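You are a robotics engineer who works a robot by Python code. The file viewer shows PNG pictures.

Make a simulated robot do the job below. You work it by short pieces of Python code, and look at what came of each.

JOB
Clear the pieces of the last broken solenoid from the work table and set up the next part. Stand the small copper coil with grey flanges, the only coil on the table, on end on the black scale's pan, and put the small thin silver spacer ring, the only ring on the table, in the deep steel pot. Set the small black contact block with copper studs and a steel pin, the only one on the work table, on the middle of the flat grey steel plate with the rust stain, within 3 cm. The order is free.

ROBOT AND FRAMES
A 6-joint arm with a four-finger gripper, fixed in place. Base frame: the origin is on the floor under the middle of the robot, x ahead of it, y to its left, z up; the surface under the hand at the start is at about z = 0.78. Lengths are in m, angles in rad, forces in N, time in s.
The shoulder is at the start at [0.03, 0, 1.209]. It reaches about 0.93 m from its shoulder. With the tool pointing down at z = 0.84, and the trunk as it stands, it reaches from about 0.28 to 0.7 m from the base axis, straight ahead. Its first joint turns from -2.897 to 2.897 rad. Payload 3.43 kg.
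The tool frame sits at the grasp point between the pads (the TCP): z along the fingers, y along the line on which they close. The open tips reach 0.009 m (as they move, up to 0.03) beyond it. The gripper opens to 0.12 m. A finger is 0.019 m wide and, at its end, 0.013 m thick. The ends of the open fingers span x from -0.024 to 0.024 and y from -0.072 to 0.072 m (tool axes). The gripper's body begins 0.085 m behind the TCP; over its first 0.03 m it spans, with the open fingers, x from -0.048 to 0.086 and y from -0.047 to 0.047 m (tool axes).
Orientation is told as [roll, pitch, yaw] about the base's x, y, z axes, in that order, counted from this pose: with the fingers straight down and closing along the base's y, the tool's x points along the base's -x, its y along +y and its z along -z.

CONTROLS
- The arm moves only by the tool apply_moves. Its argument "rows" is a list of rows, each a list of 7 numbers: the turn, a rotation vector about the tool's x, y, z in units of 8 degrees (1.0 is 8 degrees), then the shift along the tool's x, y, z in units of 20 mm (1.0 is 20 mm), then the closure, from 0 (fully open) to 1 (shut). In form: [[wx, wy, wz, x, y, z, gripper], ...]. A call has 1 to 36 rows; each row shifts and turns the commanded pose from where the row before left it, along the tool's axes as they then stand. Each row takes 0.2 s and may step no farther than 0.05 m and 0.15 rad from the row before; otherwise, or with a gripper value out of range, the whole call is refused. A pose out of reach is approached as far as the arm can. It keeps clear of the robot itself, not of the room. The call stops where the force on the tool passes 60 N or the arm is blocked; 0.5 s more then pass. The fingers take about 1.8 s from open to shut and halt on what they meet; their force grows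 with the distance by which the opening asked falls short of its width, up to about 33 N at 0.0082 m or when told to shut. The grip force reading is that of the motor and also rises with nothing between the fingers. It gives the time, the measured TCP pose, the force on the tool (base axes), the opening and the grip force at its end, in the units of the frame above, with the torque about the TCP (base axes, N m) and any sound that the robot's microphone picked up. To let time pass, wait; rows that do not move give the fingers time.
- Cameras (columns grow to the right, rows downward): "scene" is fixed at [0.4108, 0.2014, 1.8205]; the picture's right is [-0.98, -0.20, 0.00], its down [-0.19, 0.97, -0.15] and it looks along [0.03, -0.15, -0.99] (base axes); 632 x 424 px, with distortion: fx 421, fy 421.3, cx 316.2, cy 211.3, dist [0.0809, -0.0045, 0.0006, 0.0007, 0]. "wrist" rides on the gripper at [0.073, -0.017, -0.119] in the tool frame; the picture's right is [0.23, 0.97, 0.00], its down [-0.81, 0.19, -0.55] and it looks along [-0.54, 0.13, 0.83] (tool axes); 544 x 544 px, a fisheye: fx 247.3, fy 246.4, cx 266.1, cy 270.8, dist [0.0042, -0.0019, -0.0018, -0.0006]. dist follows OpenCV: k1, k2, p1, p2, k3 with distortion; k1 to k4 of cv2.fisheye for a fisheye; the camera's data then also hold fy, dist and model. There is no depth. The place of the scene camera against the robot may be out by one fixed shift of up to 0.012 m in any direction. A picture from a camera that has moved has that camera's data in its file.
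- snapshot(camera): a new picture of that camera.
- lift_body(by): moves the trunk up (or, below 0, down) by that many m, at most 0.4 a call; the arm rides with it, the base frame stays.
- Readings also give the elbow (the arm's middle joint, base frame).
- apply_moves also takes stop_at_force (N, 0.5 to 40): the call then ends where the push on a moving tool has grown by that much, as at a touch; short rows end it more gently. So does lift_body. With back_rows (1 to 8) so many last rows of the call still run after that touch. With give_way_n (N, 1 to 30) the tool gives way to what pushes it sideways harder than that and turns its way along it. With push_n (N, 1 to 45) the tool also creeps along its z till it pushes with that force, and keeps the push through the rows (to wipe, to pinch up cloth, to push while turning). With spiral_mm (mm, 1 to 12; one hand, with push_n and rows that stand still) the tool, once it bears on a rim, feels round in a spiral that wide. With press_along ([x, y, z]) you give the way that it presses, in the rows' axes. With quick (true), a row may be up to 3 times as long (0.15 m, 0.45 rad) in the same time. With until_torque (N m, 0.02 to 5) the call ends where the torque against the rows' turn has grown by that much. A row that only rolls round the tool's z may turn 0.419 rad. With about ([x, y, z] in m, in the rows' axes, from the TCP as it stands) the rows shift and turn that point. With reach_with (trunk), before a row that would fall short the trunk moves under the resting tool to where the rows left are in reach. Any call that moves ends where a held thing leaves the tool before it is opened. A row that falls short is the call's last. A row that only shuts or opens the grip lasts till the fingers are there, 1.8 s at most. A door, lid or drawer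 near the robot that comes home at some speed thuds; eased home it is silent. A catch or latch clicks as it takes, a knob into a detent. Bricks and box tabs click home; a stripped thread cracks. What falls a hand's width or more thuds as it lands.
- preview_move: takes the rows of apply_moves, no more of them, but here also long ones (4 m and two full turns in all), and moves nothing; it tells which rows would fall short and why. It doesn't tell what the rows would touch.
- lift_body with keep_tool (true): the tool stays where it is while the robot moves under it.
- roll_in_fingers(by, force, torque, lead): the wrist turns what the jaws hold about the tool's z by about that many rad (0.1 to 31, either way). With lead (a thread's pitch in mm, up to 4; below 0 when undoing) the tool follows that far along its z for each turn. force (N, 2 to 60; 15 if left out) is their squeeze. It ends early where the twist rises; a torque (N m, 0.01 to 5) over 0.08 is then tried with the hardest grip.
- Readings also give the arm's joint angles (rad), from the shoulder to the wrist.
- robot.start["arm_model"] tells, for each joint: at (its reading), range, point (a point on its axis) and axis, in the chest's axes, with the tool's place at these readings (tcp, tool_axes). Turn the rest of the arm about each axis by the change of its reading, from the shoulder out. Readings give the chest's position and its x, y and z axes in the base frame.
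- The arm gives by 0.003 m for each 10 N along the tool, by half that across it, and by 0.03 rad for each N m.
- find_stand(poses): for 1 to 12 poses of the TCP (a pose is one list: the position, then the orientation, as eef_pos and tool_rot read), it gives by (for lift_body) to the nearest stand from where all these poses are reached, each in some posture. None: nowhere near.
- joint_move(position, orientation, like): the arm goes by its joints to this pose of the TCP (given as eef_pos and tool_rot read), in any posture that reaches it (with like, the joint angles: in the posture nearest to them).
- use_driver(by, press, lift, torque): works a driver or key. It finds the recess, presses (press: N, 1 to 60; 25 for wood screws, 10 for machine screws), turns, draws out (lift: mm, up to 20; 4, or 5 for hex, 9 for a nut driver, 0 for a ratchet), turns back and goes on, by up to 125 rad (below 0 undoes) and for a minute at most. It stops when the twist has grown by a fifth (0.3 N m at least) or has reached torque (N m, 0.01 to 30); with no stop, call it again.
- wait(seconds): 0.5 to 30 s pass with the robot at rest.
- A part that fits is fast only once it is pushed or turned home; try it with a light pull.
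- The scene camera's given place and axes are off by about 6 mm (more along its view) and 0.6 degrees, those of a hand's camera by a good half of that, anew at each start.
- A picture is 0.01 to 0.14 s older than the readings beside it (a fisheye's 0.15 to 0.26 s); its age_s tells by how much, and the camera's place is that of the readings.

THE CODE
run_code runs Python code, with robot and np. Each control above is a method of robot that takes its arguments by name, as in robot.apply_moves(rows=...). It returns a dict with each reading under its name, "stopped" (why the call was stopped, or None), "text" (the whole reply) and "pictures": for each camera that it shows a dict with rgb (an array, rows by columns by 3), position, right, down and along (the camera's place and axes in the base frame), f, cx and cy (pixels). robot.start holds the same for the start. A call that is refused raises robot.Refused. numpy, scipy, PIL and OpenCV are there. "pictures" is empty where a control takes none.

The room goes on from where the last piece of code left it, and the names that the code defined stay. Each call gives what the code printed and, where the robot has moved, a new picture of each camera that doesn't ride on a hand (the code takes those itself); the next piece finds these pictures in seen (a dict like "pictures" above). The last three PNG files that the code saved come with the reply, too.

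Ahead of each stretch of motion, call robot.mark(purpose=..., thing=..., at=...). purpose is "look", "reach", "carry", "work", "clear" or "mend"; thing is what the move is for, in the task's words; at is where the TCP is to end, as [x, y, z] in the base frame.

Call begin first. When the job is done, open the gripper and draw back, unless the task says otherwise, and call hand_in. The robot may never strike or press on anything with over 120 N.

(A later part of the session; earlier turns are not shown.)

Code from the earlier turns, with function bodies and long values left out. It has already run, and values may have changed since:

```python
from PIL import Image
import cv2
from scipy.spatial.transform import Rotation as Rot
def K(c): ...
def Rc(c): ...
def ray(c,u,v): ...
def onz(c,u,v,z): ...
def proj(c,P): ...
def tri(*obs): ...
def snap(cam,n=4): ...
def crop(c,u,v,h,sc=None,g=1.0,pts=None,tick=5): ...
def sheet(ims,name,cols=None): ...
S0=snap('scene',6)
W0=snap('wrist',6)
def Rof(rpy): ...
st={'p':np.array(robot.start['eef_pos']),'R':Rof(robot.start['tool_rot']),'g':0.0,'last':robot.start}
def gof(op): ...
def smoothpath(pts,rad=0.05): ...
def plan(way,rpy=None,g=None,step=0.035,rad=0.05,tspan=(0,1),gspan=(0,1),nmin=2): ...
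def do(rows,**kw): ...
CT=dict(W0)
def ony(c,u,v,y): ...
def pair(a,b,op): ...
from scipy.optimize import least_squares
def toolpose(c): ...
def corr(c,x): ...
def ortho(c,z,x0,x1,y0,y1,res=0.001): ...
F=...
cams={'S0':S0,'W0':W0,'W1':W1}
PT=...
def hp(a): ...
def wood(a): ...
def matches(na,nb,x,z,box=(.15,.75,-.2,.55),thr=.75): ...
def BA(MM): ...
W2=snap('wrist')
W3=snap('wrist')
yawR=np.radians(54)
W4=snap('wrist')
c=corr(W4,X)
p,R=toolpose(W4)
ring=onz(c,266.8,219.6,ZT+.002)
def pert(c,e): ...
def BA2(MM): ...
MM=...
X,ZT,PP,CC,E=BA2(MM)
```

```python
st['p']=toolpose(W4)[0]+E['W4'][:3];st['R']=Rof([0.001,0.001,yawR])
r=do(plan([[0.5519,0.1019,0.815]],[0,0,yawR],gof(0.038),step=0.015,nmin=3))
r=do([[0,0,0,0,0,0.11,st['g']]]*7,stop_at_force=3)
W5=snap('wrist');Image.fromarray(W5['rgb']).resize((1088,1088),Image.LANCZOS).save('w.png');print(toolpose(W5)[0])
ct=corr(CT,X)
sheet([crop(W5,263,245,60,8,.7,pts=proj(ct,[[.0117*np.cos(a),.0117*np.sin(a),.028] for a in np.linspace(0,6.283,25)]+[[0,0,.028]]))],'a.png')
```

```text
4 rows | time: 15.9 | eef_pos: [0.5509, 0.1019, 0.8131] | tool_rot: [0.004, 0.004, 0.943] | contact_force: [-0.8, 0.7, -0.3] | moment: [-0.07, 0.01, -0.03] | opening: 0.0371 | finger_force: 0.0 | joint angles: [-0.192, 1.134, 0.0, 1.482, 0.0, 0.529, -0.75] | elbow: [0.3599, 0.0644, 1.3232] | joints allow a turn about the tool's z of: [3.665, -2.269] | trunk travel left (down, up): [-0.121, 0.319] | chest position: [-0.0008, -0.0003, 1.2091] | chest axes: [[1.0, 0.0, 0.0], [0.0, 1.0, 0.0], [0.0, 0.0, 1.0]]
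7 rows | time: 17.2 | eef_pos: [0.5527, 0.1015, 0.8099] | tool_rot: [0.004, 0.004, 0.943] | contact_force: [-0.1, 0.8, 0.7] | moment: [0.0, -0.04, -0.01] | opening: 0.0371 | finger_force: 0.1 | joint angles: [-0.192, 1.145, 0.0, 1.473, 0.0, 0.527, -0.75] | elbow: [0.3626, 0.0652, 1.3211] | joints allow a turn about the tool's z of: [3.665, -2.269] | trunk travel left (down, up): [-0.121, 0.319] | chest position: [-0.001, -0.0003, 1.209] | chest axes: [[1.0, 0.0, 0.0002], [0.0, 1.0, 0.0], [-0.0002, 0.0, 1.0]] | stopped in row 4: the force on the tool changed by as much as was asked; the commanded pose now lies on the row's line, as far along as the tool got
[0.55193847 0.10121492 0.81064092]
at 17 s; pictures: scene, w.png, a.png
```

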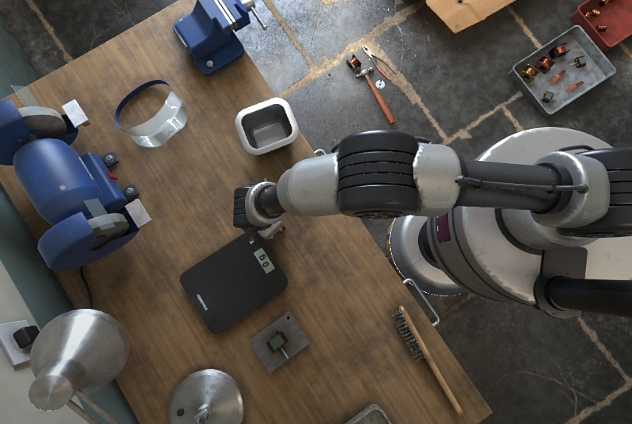

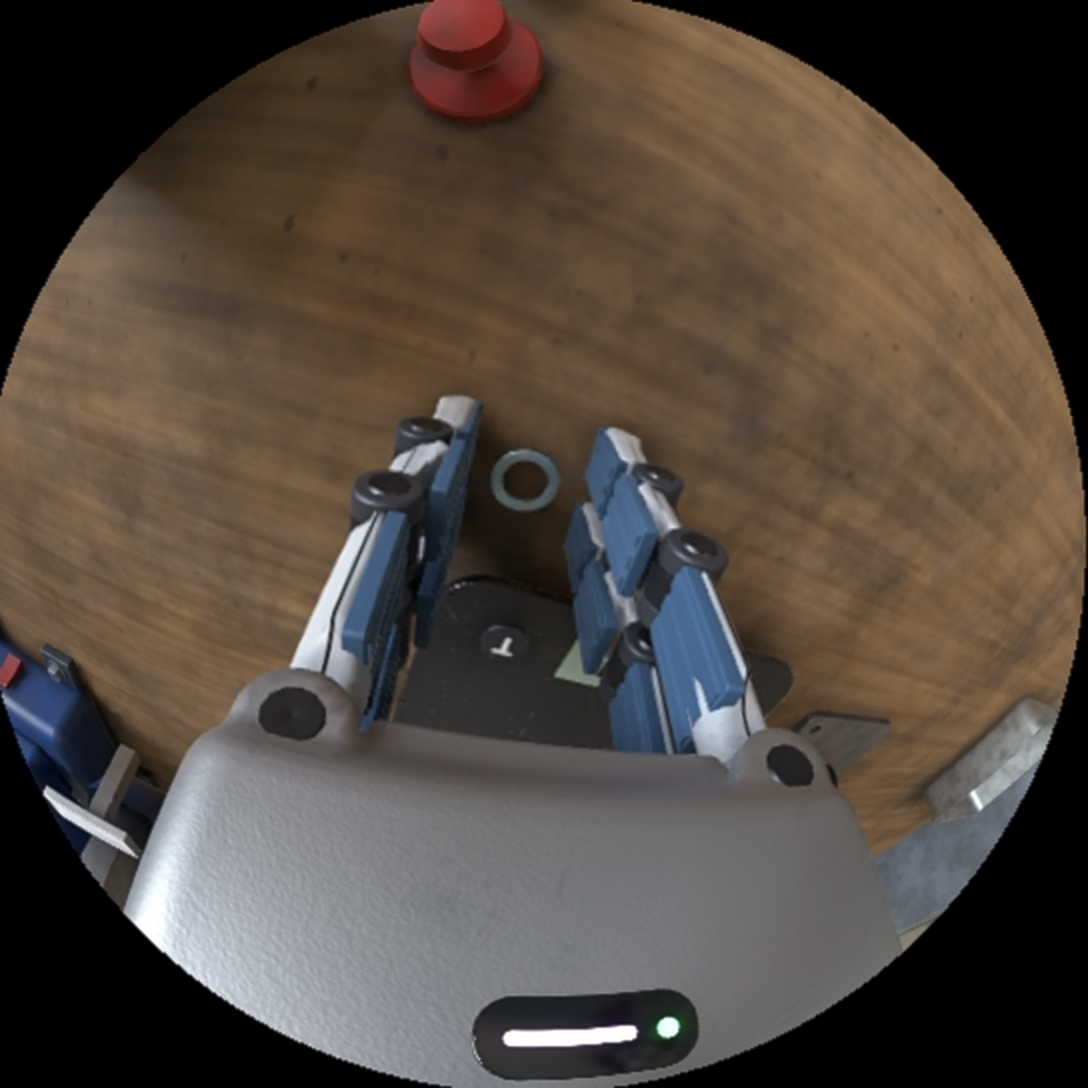

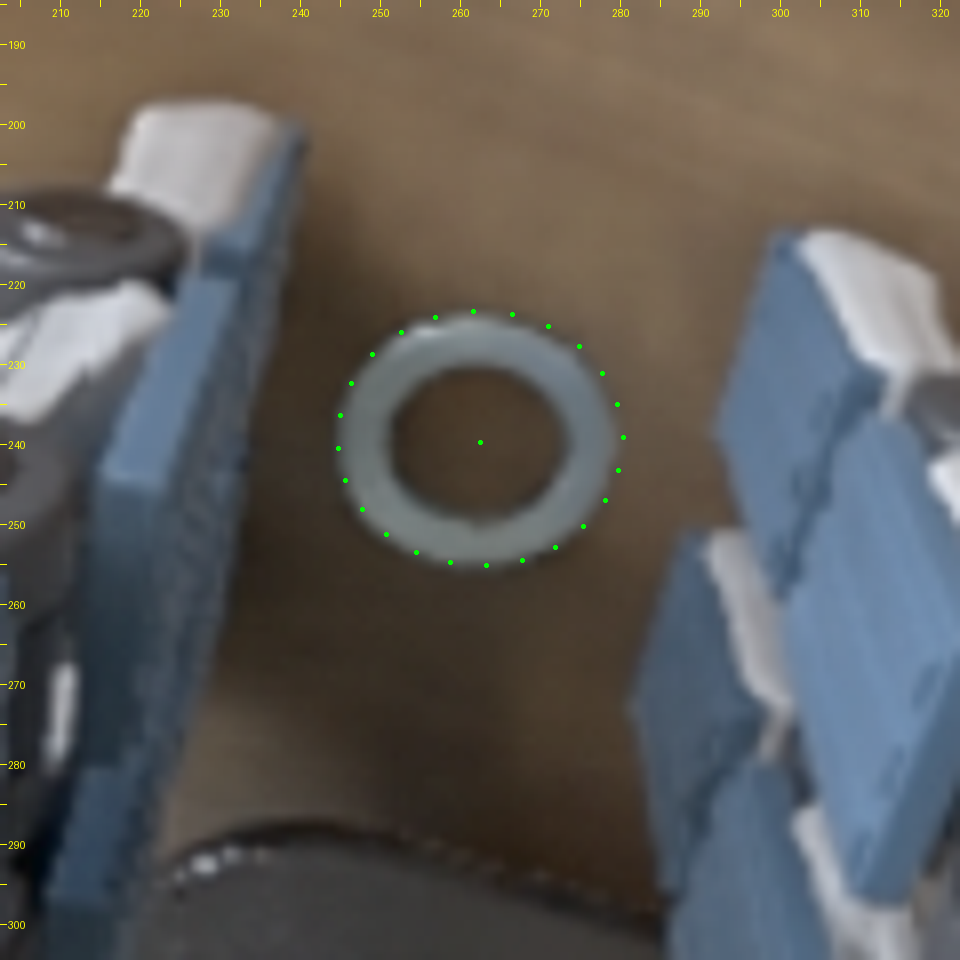

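```python
r=do([[0,0,0,0,0,0,gof(0.014)]])
W6=snap('wrist');print(toolpose(W6)[0])
sheet([crop(W6,263,245,60,8,.7)],'a.png')
c=corr(S0,X)
# pot rim: fit height so that the scene outline matches the wrist views
rim=[(298,130),(296.5,136),(292,141),(275,148),(262,153.5),(256,154.5),(249,152.7),(243.5,146),(236,128),(234.5,121),(236,114),(241.5,109),(257,103),(271,97.5),(277,96.5),(284,99),(289,105),(296,123)]
ims=[]
for z in(.87,.885,.90):
    P=np.array([onz(CC['S0'],*q,z) for q in rim]);print(z,onz(CC['S0'],266.3,125.5,z))
    ims+=[crop(W0,60,283,35,7,.8,pts=proj(CC['W0'],P)),crop(W3,65,420,35,7,.8,pts=proj(CC['W3'],P))]
sheet(ims[0::2]+ims[1::2],'b.png',3)
```

```text
1 rows | time: 19.0 | eef_pos: [0.5515, 0.1024, 0.8111] | tool_rot: [0.004, 0.004, 0.943] | contact_force: [-0.4, -0.2, 0.6] | mean force: [-0.75, 0.26, 2.13] | moment: [-0.01, 0.0, 0.03] | opening: 0.0141 | finger_force: 0.1 | joint angles: [-0.192, 1.14, 0.0, 1.477, 0.0, 0.527, -0.75] | elbow: [0.3625, 0.0647, 1.3259] | joints allow a turn about the tool's z of: [3.665, -2.269] | trunk travel left (down, up): [-0.121, 0.319] | chest position: [-0.0009, -0.0003, 1.209] | chest axes: [[1.0, 0.0, 0.0001], [0.0, 1.0, 0.0], [-0.0001, 0.0, 1.0]] | stopped in row 1: the held thing left the tool; the commanded pose is now the measured one
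[0.55136688 0.10133671 0.8127605 ]
0.87 [ 0.59644478 -0.11911561  0.87      ]
0.885 [ 0.59353091 -0.11419672  0.885     ]
0.9 [ 0.59061703 -0.10927784  0.9       ]
at 19 s; pictures: scene, a.png, b.png
```

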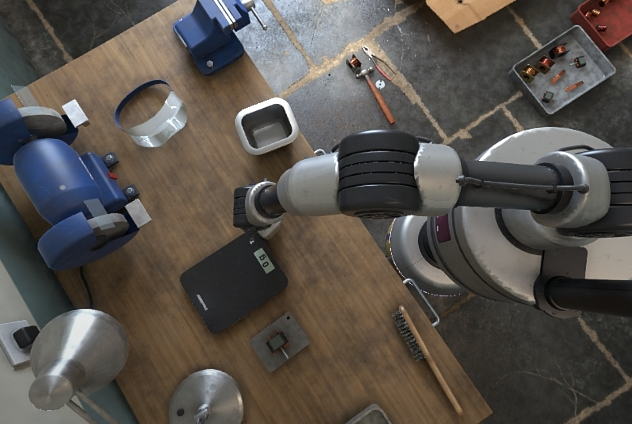

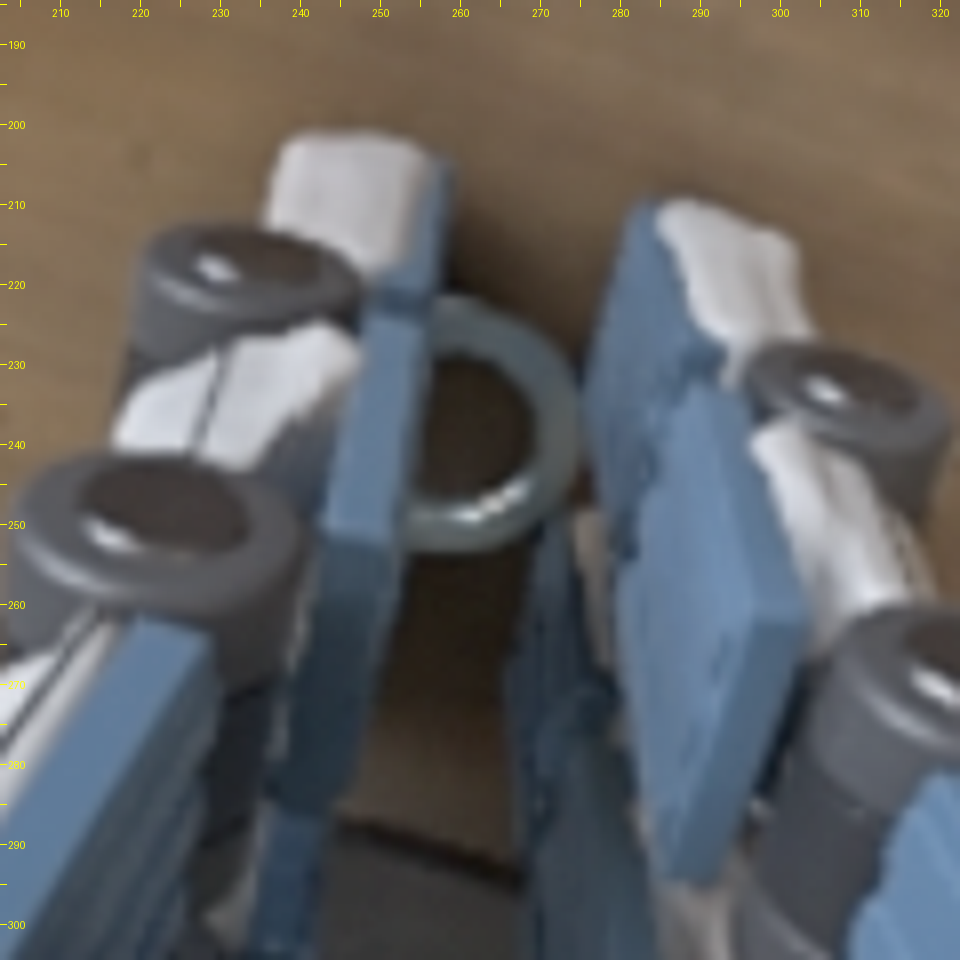

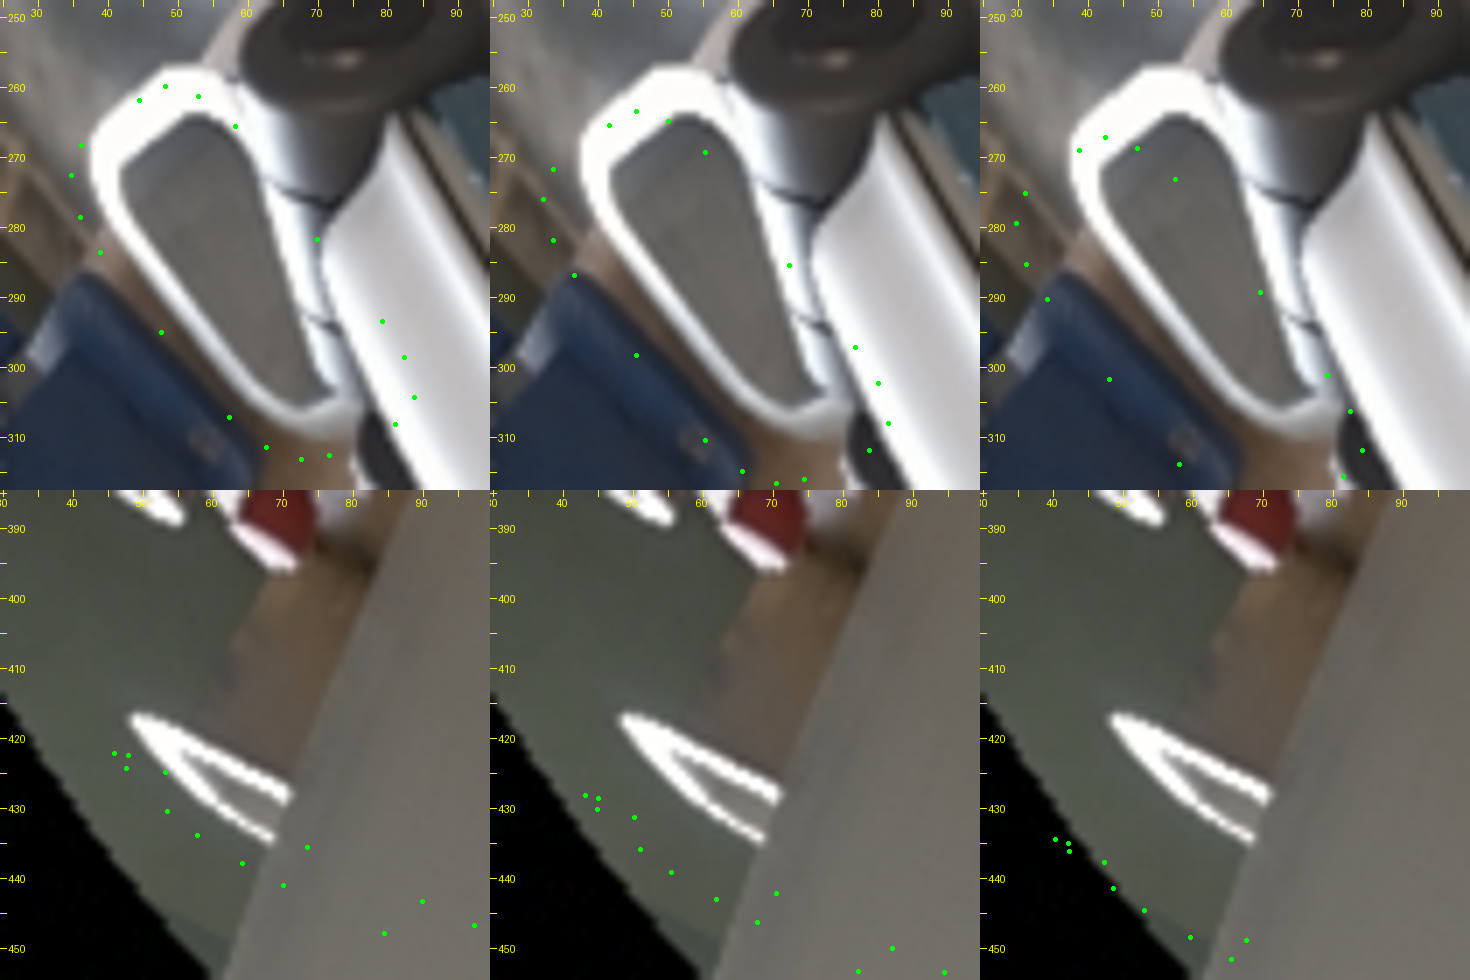

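```python
print(onz(ct,258,237.5,.030))
robot.mark(purpose='mend',thing='silver spacer ring',at=[0.554,0.0995,0.809])
r=do([[0,0,0,0,0,-0.15,gof(0.014)],[0,0,0,0,-0.07,0,gof(0.024)],[0,0,0,0,-0.07,0,gof(0.034)],[0,0,0,0,0,0,gof(0.034)]])
W7=snap('wrist');print(toolpose(W7)[0])
circ=lambda z,r=.0117:[[r*np.cos(a),r*np.sin(a),z] for a in np.linspace(0,6.283,25)]+[[0,0,z]]
sheet([crop(W7,263,245,60,8,.7,pts=proj(ct,circ(.0335)))],'a.png')
```

```text
[ 4.48075740e-05 -3.10606847e-03  3.00000000e-02]
4 rows | time: 19.8 | eef_pos: [0.5547, 0.1007, 0.8133] | tool_rot: [0.004, 0.004, 0.943] | contact_force: [0.3, -0.7, -0.2] | moment: [0.0, 0.04, -0.01] | opening: 0.0335 | finger_force: 0.0 | joint angles: [-0.19, 1.14, 0.0, 1.464, 0.0, 0.541, -0.752] | elbow: [0.3646, 0.0612, 1.3225] | joints allow a turn about the tool's z of: [3.665, -2.269] | trunk travel left (down, up): [-0.121, 0.319] | chest position: [-0.0007, -0.0003, 1.2091] | chest axes: [[1.0, 0.0, -0.0001], [0.0, 1.0, 0.0], [0.0001, 0.0, 1.0]]
[0.55454458 0.10094772 0.8136212 ]
at 20 s; pictures: scene, a.png
```

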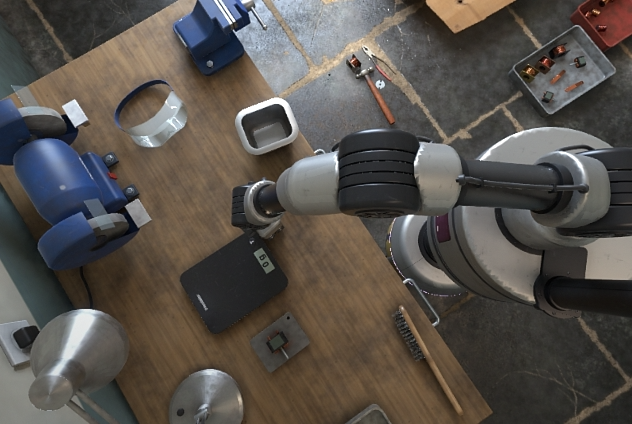

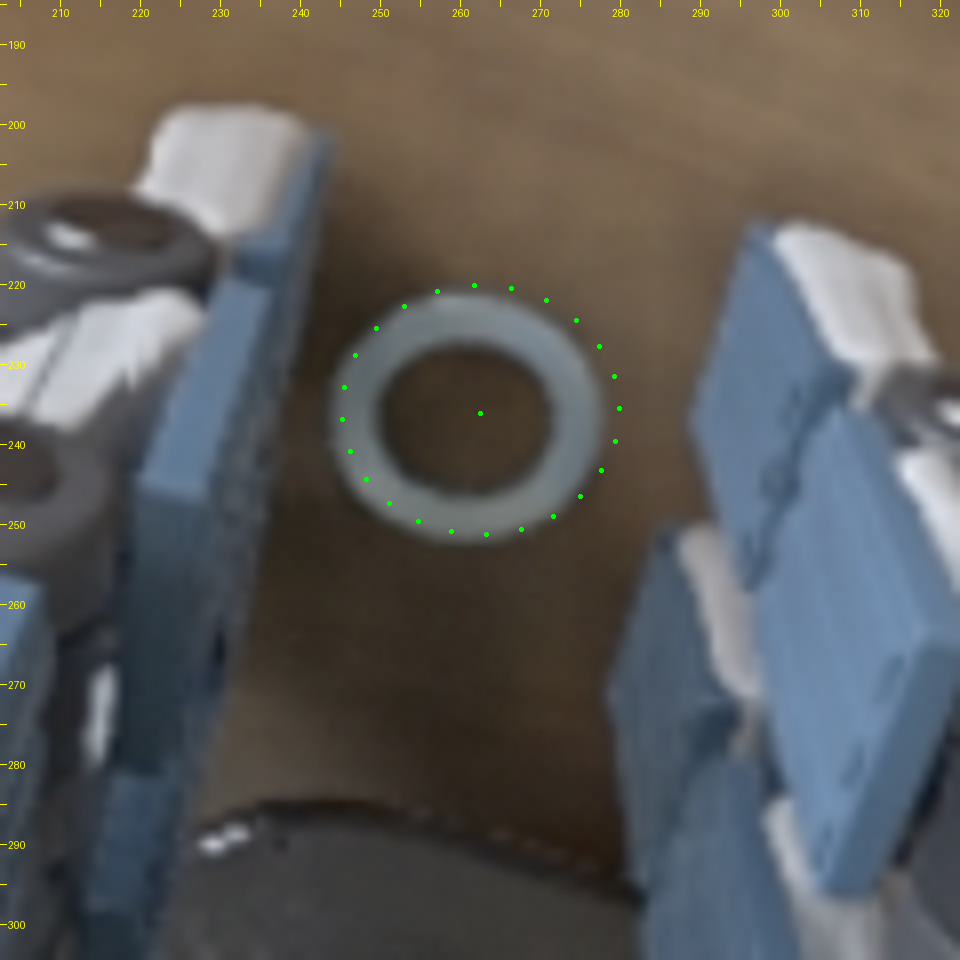

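```python
g=gof(0.034)
r=do([[0,0,0,-0.015,-0.045,0.13,g],[0,0,0,0,0,0.05,g]],push_n=6)
r=do([[0,0,0,0,0,0,gof(0.026)],[0,0,0,0,0,0,gof(0.0183)]],push_n=6)
W8=snap('wrist');print(toolpose(W8)[0])
sheet([crop(W8,263,245,60,8,.7,pts=proj(ct,circ(.028)))],'a.png')
ims=[]
for z in(.848,.854,.86):
    P=np.array([onz(CC['S0'],*q,z) for q in rim]);print(z,onz(CC['S0'],266.3,125.5,z))
    ims+=[crop(W0,60,283,35,7,.8,pts=proj(CC['W0'],P)),crop(W3,65,420,35,7,.8,pts=proj(CC['W3'],P))]
sheet(ims[0::2]+ims[1::2],'b.png',3)
```

```text
2 rows | time: 20.6 | eef_pos: [0.5551, 0.1008, 0.8094] | tool_rot: [0.002, 0.002, 0.943] | contact_force: [-2.5, -0.8, 9.4] | moment: [0.01, 0.07, -0.01] | opening: 0.0335 | finger_force: 0.1 | joint angles: [-0.188, 1.152, 0.0, 1.454, 0.0, 0.538, -0.754] | elbow: [0.3602, 0.0663, 1.3197] | joints allow a turn about the tool's z of: [3.665, -2.269] | trunk travel left (down, up): [-0.121, 0.319] | chest position: [-0.0001, -0.0001, 1.2093] | chest axes: [[1.0, 0.0, 0.0007], [0.0, 1.0, 0.0002], [-0.0007, -0.0002, 1.0]]
2 rows | time: 22.2 | eef_pos: [0.5553, 0.1009, 0.8089] | tool_rot: [0.002, 0.002, 0.943] | contact_force: [-1.3, -0.5, 7.9] | mean force: [-1.09, 0.06, 5.75] | moment: [-0.04, 0.08, 0.0] | opening: 0.0203 | finger_force: 6.9 | joint angles: [-0.188, 1.152, 0.0, 1.456, 0.0, 0.534, -0.754] | elbow: [0.3602, 0.0663, 1.3197] | joints allow a turn about the tool's z of: [3.665, -2.269] | trunk travel left (down, up): [-0.121, 0.319] | chest position: [0.0, 0.0, 1.2092] | chest axes: [[1.0, 0.0, 0.0006], [0.0, 1.0, 0.0001], [-0.0006, -0.0001, 1.0]]
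[0.55602754 0.0997341  0.8097647 ]
0.848 [ 0.60071846 -0.12632998  0.848     ]
0.854 [ 0.59955291 -0.12436243  0.854     ]
0.86 [ 0.59838736 -0.12239487  0.86      ]
at 22 s; pictures: scene, a.png, b.png
```

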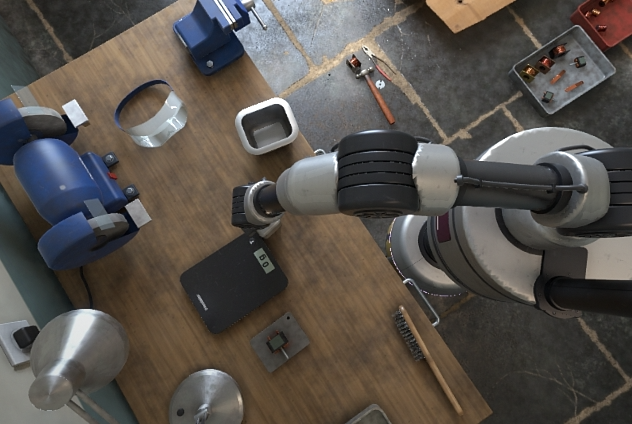

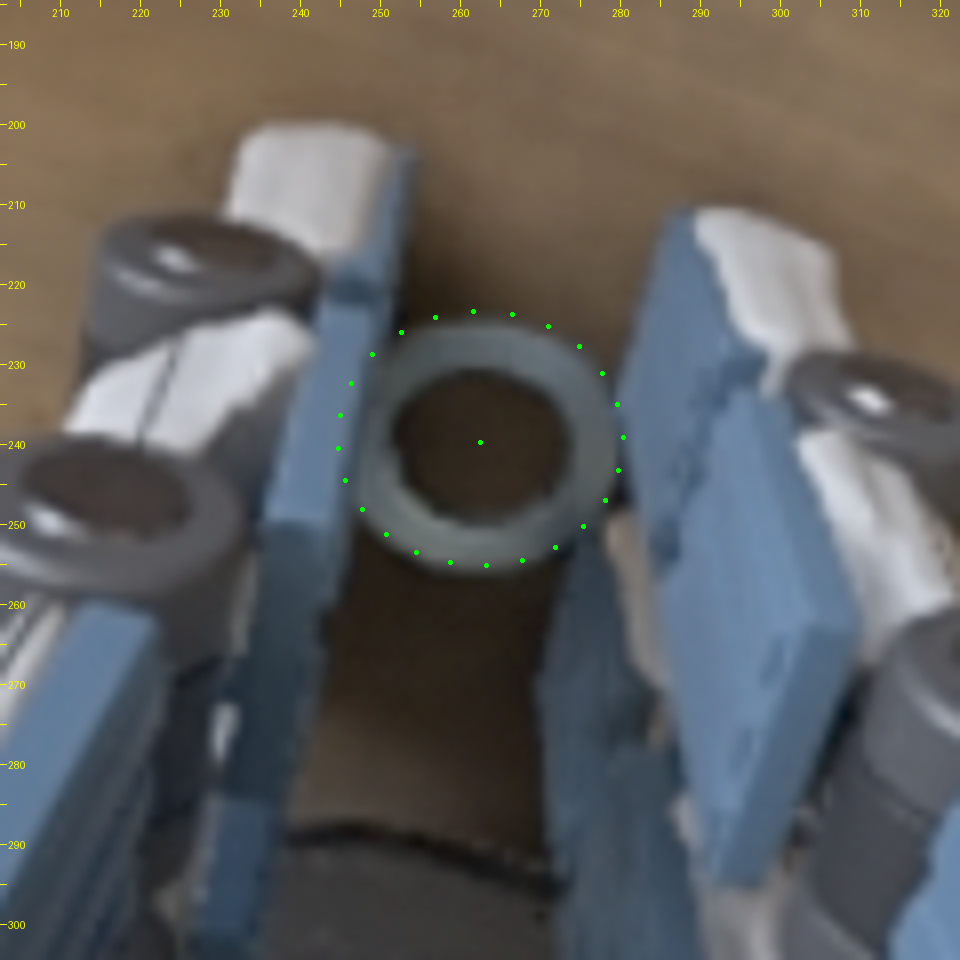

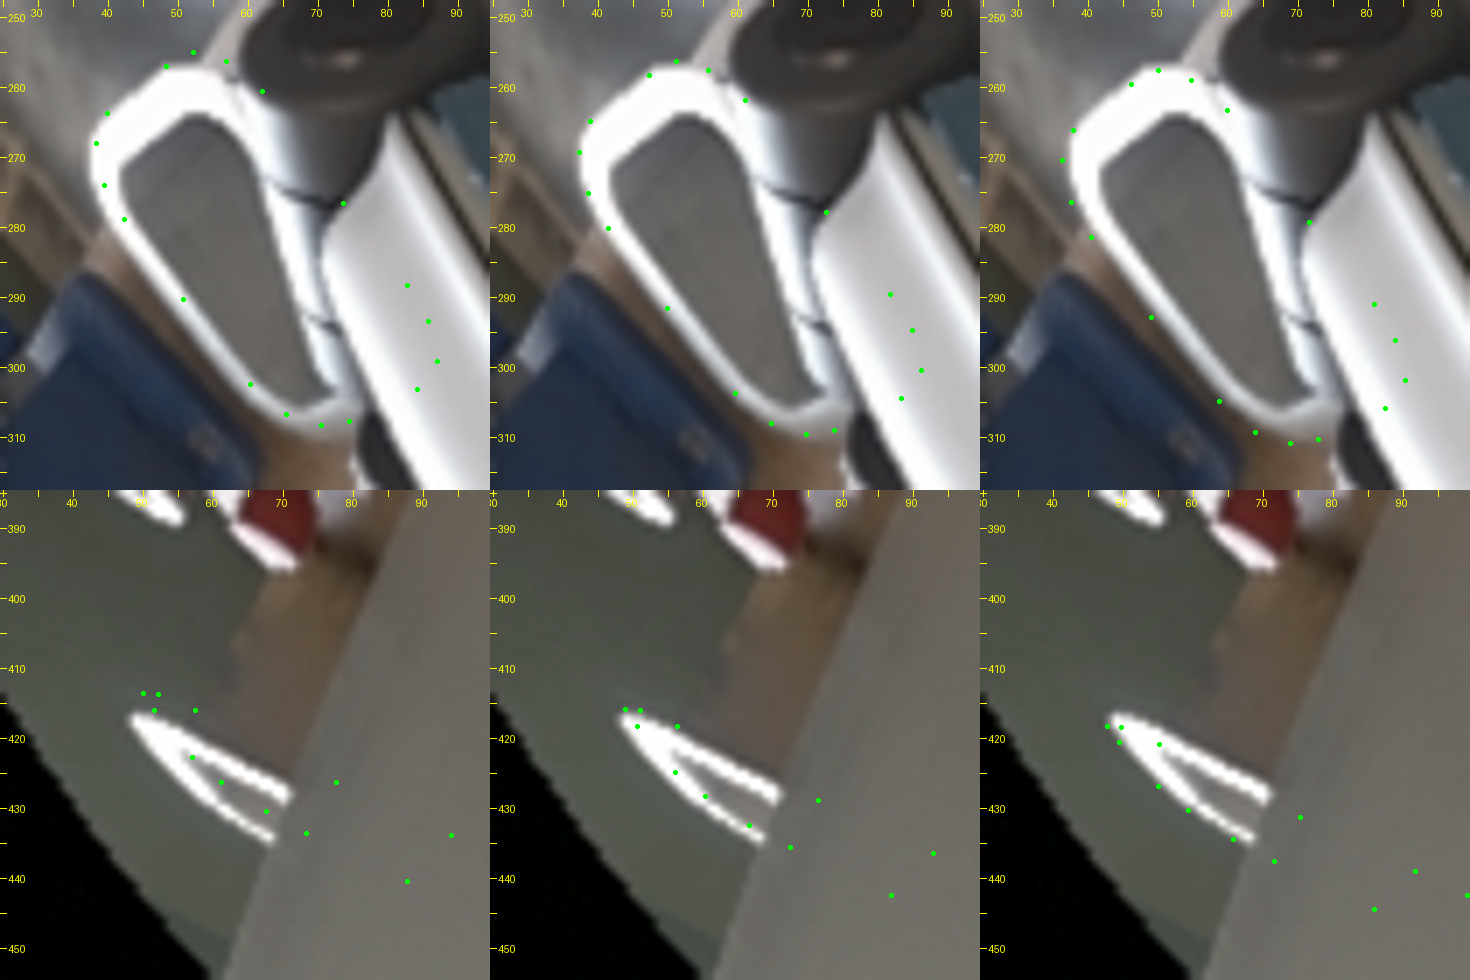

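```python
def onx(c,u,v,x):
    d=ray(c,u,v);o=np.array(c['position']);return (o+d*(x-o[0])/d[0]).round(4)
print('op37',[onx(ct,*q,.025) for q in[(212,214),(329,238),(197,215),(341,242),(193,242),(350,273),(175.5,244),(364,277)]])
print('base',[onx(ct,*q,.03) for q in[(146,357),(395,382)]])
print('op45',[onx(ct,*q,.025) for q in[(190,214),(348,244),(166,243),(371,279)]])
c=CC['S0']
RIM=np.array([onz(c,*q,.856) for q in rim])
inn=[(291.3,128),(290,134),(286,137),(272,142.5),(258,148),(253,147.5),(249,143.5),(244,131),(241,122),(242,117),(247,113.5),(260,108.5),(273,103.5),(278,103.7),(283,108),(287.5,118)]
INN=np.array([onz(c,*q,.856) for q in inn])
print(cv2.minAreaRect((INN[:,:2]*1000).astype(np.float32)),cv2.minAreaRect((RIM[:,:2]*1000).astype(np.float32)))
print('floor',[onz(c,*q,.782).round(3) for q in[(252.5,131),(278.5,120.5),(285.5,136),(258,147)]])
from scipy.interpolate import splprep,splev
tck,_=splprep(np.r_[RIM[:,:2],RIM[:1,:2]].T,s=0,per=1);RD=np.array(splev(np.linspace(0,1,300),tck)).T
coil=np.array([.4862,-.0712]);red=np.array([.512,-.0237])
def boxd(P,yaw,hx,hy):
    R=Rof([0,0,yaw])[:2,:2];q=np.abs((np.atleast_2d(P)-coil)@R)-[hx,hy]
    return (np.linalg.norm(np.maximum(q,0),axis=1)+np.minimum(q.max(1),0)).min()
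for y in range(0,180,10):
    a=np.radians(y);print(y,'rim %.3f redbase %.3f redtop %.3f'%(boxd(RD,a,.026,.045),boxd(red,a,.024,.034)-.018,boxd(red,a,.026,.038)-.011))
```

```text
op37 [array([ 0.025 , -0.0303, -0.0059]), array([ 0.025 ,  0.0296, -0.0055]), array([ 0.025 , -0.0368, -0.0104]), array([ 0.025 ,  0.0361, -0.0069]), array([ 0.025 , -0.0318, -0.0367]), array([ 0.025 ,  0.0315, -0.0372]), array([ 0.025 , -0.0376, -0.0405]), array([ 0.025 ,  0.038 , -0.0381])]
base [array([ 0.03  , -0.0284, -0.0923]), array([ 0.03  ,  0.0256, -0.092 ])]
op45 [array([ 0.025 , -0.0402, -0.0106]), array([ 0.025 ,  0.0401, -0.0073]), array([ 0.025 , -0.0412, -0.041 ]), array([ 0.025 ,  0.0414, -0.0385])]
((599.5362548828125, -123.94061279296875), (108.33637237548828, 89.38553619384766), 33.77718734741211) ((599.1741943359375, -123.97088623046875), (138.7383270263672, 120.91368103027344), 34.06665802001953)
floor [array([ 0.645, -0.126,  0.782]), array([ 0.586, -0.167,  0.782]), array([ 0.559, -0.131,  0.782]), array([ 0.622, -0.088,  0.782])]
0 rim 0.010 redbase -0.004 redtop -0.001
10 rim 0.004 redbase -0.005 redtop -0.002
20 rim 0.001 redbase -0.001 redtop 0.003
30 rim 0.001 redbase 0.004 redtop 0.009
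40 rim 0.004 redbase 0.008 redtop 0.013
50 rim 0.007 redbase 0.011 redtop 0.016
60 rim 0.007 redbase 0.012 redtop 0.017
70 rim 0.004 redbase 0.011 redtop 0.016
80 rim 0.001 redbase 0.009 redtop 0.014
90 rim 0.001 redbase 0.006 redtop 0.011
100 rim 0.004 redbase 0.000 redtop 0.005
110 rim 0.010 redbase -0.005 redtop -0.001
120 rim 0.017 redbase -0.005 redtop -0.003
130 rim 0.023 redbase -0.002 redtop 0.001
140 rim 0.026 redbase 0.001 redtop 0.004
150 rim 0.026 redbase 0.002 redtop 0.005
160 rim 0.023 redbase 0.001 redtop 0.004
170 rim 0.017 redbase -0.001 redtop 0.002
at 22 s; pictures: none, as the robot has not moved
```

```python
st['p']=np.array([0.5558,0.1003,0.8075]);st['R']=Rof([0.001,0.001,0.943])
robot.mark(purpose='carry',thing='silver spacer ring',at=[0.5993,-0.124,0.823])
rows=plan([[0.5558,0.1003,0.92],[0.5993,-0.124,0.92],[0.5993,-0.124,0.893]],[0,0,np.radians(34)],rad=0.05,step=0.03,tspan=(.2,.9))
r=do(rows)
W9=snap('wrist');print(toolpose(W9)[0])
im=crop(W9,272,272,272,2,.8,pts=proj(corr(W9,X),np.r_[RIM,INN,[[*coil,.812]]]),tick=25);im.save('w.png')
```

```text
14 rows | time: 25.4 | eef_pos: [0.6002, -0.1241, 0.892] | tool_rot: [0.003, 0.002, 0.596] | contact_force: [-0.2, -0.2, 0.7] | moment: [-0.02, -0.01, 0.01] | opening: 0.0203 | finger_force: 6.5 | joint angles: [0.215, 1.073, 0.0, 1.288, 0.002, 0.784, -0.812] | elbow: [0.353, -0.0707, 1.3438] | joints allow a turn about the tool's z of: [3.665, -2.094] | trunk travel left (down, up): [-0.121, 0.319] | chest position: [0.0002, -0.0008, 1.2095] | chest axes: [[1.0, 0.0, -0.0001], [0.0, 1.0, 0.0], [0.0001, 0.0, 1.0]]
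[ 0.59985399 -0.12443399  0.89167153]
at 25 s; pictures: scene, w.png
```

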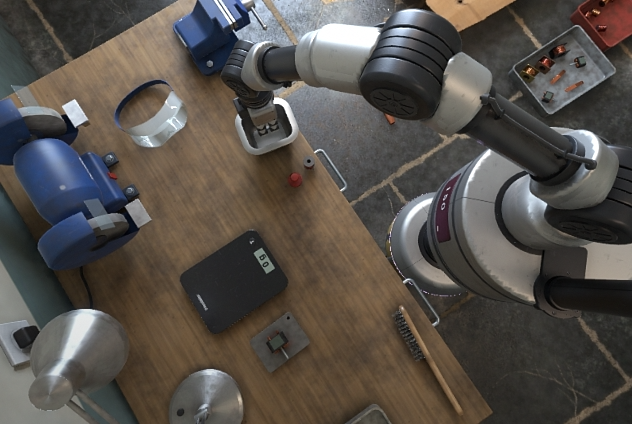

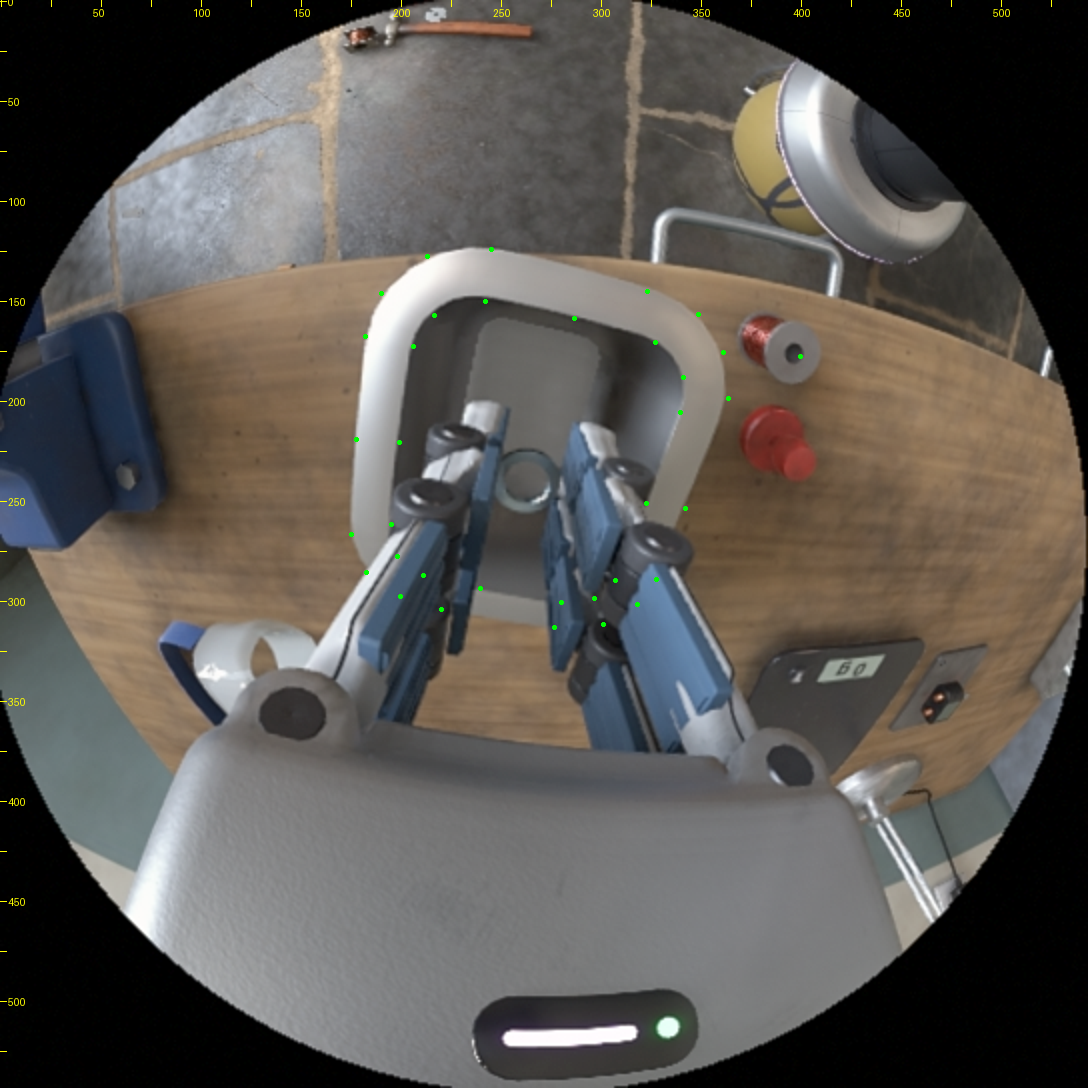

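```python
st['p']=(st['p']+toolpose(W9)[0])/2
r=do(plan([[0.5995,-0.1252,0.818]],step=0.02))
if not r['stopped'] and np.linalg.norm(r['contact_force'])<4:
    robot.mark(purpose='clear',thing='silver spacer ring',at=[0.5995,-0.1252,0.818])
    r=do([[0,0,0,0,0,0,gof(0.029)]])
W10=snap('wrist');print(toolpose(W10)[0])
crop(W10,272,272,272,2,.8,tick=25).save('w.png')
sheet([crop(W9,390,175,25,14,.7),crop(W9,390,221,25,14,.7)],'a.png')
```

```text
6 rows | time: 26.9 | eef_pos: [0.6024, -0.1264, 0.8178] | tool_rot: [0.003, 0.002, 0.596] | contact_force: [-0.6, 0.0, 0.1] | moment: [0.01, 0.03, -0.03] | opening: 0.0203 | finger_force: 6.9 | joint angles: [0.216, 1.234, 0.0, 1.203, 0.002, 0.709, -0.813] | elbow: [0.3683, -0.0734, 1.2893] | joints allow a turn about the tool's z of: [3.84, -2.094] | trunk travel left (down, up): [-0.121, 0.319] | chest position: [0.0002, -0.0008, 1.2095] | chest axes: [[1.0, 0.0, -0.0002], [0.0, 1.0, 0.0], [0.0002, 0.0, 1.0]]
1 rows | time: 27.5 | eef_pos: [0.6021, -0.1263, 0.818] | tool_rot: [0.003, 0.002, 0.596] | contact_force: [0.1, 1.0, -0.3] | mean force: [0.27, 0.06, 0.04] | moment: [-0.04, -0.02, 0.03] | opening: 0.0292 | finger_force: 0.0 | joint angles: [0.216, 1.234, 0.0, 1.204, 0.002, 0.707, -0.813] | elbow: [0.3692, -0.0722, 1.2907] | joints allow a turn about the tool's z of: [3.84, -2.094] | trunk travel left (down, up): [-0.121, 0.319] | chest position: [0.0, -0.0008, 1.2095] | chest axes: [[1.0, 0.0, 0.0], [0.0, 1.0, 0.0], [0.0, 0.0, 1.0]]
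[ 0.59986849 -0.12557928  0.81861136]
at 28 s; pictures: scene, w.png, a.png
```

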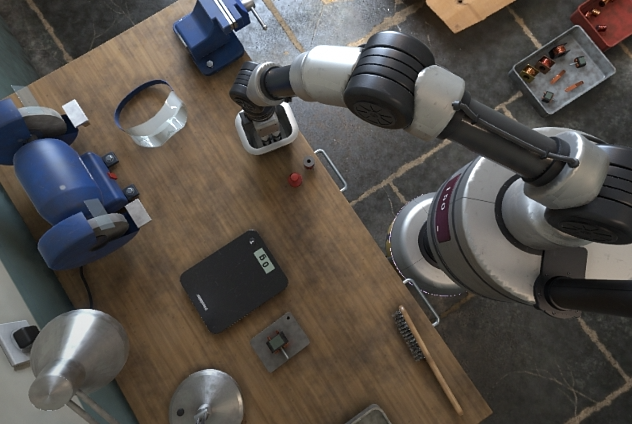

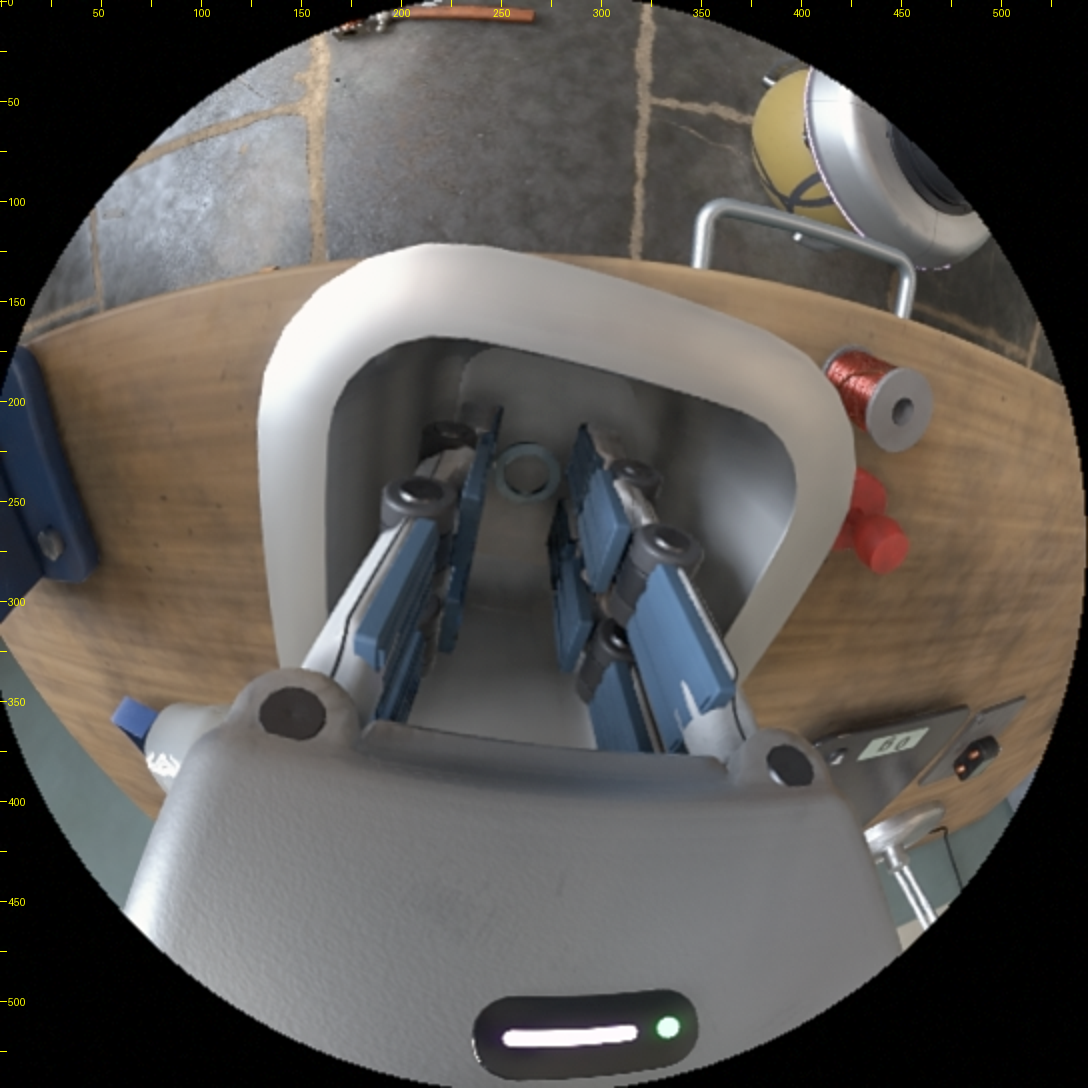

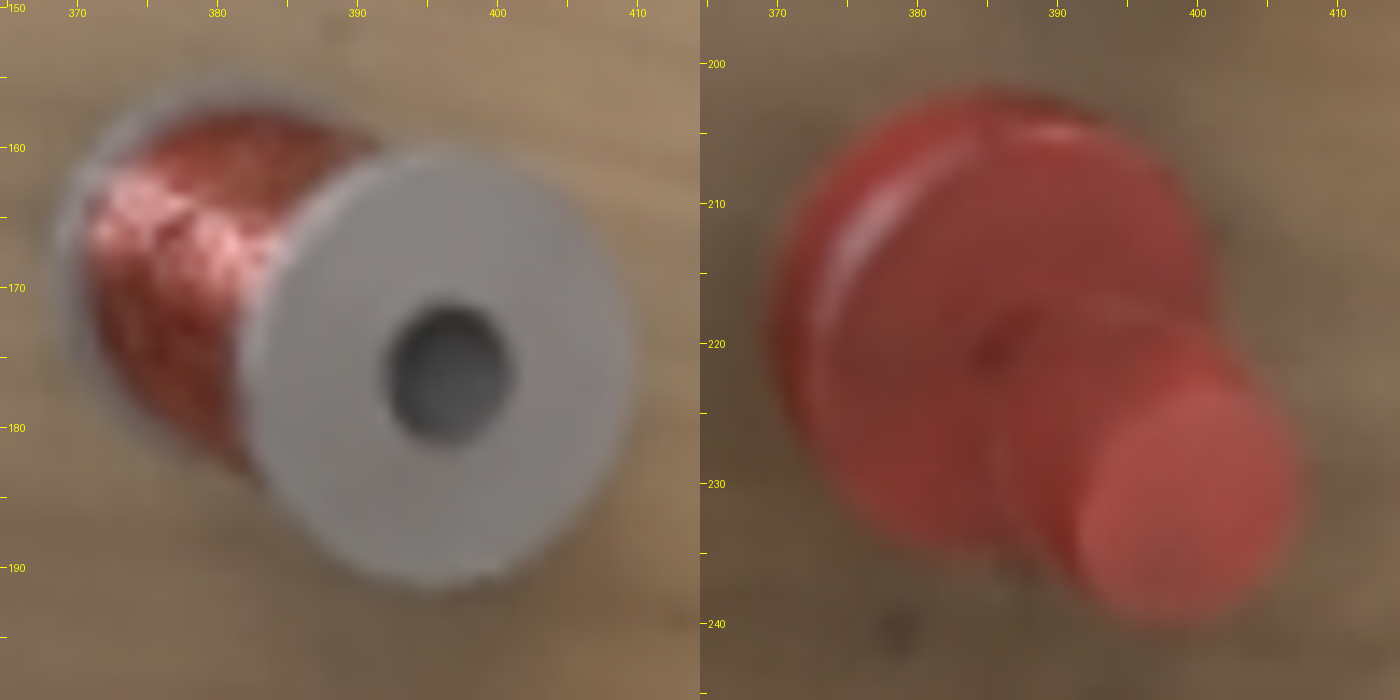

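```python
c9=corr(W9,X);c10=corr(W10,X)
print(tri((c9,396.5,176.3),(c10,450.7,204.8)))
cp,e=tri((c9,396.5,176.3),(c10,450.7,204.8),(CC['S0'],308.3,160.7),(CC['W0'],78,235.8));print(cp,e)
print('dia',np.linalg.norm(onz(c9,395.5,159.7,cp[2])-onz(c9,395.5,191.7,cp[2])),'red',onz(c9,399.5,231.3,.815))
assert np.linalg.norm(cp[:2]-coil)<.004
st['p']=np.array([0.6005,-0.1257,0.8183])
robot.mark(purpose='reach',thing='copper coil',at=[float(cp[0]),float(cp[1]),0.815])
yawC=np.radians(55)
rows=plan([[0.6005,-0.1257,0.92],[cp[0],cp[1],0.92],[cp[0],cp[1],0.858]],[0,0,yawC],gof(0.041),rad=0.03,step=0.03,tspan=(.27,.8),gspan=(.3,.7))
r=do(rows)
W11=snap('wrist');p,R=toolpose(W11);print(p)
c11=corr(W11,X)
crop(W11,272,272,272,2,.8,pts=proj(c11,np.r_[RIM,[cp]]),tick=25).save('w.png')
sheet([crop(W11,263,235,60,8,.7,pts=proj(ct,circ(p[2]-cp[2],.014)))],'a.png')
```

```text
(array([ 0.4893, -0.0773,  0.8176]), [0.0007, 0.0007])
[ 0.4864 -0.0719  0.8101] [0.0013, 0.0015, 0.0006, 0.0006]
dia 0.02960198426094637 red [ 0.51355773 -0.02715954  0.815     ]
12 rows | time: 30.3 | eef_pos: [0.4846, -0.0712, 0.8574] | tool_rot: [-0.002, -0.003, 0.957] | contact_force: [0.6, -1.0, 0.5] | moment: [0.0, -0.02, 0.02] | opening: 0.0408 | finger_force: 0.0 | joint angles: [0.155, 0.92, 0.0, 1.84, 0.007, 0.379, -1.119] | elbow: [0.3306, -0.0469, 1.3949] | joints allow a turn about the tool's z of: [4.014, -1.92] | trunk travel left (down, up): [-0.121, 0.319] | chest position: [0.0001, -0.0009, 1.2095] | chest axes: [[1.0, 0.0, -0.0001], [0.0, 1.0, 0.0001], [0.0001, -0.0001, 1.0]]
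[ 0.48442051 -0.07081559  0.8570035 ]
at 30 s; pictures: scene, w.png, a.png
```

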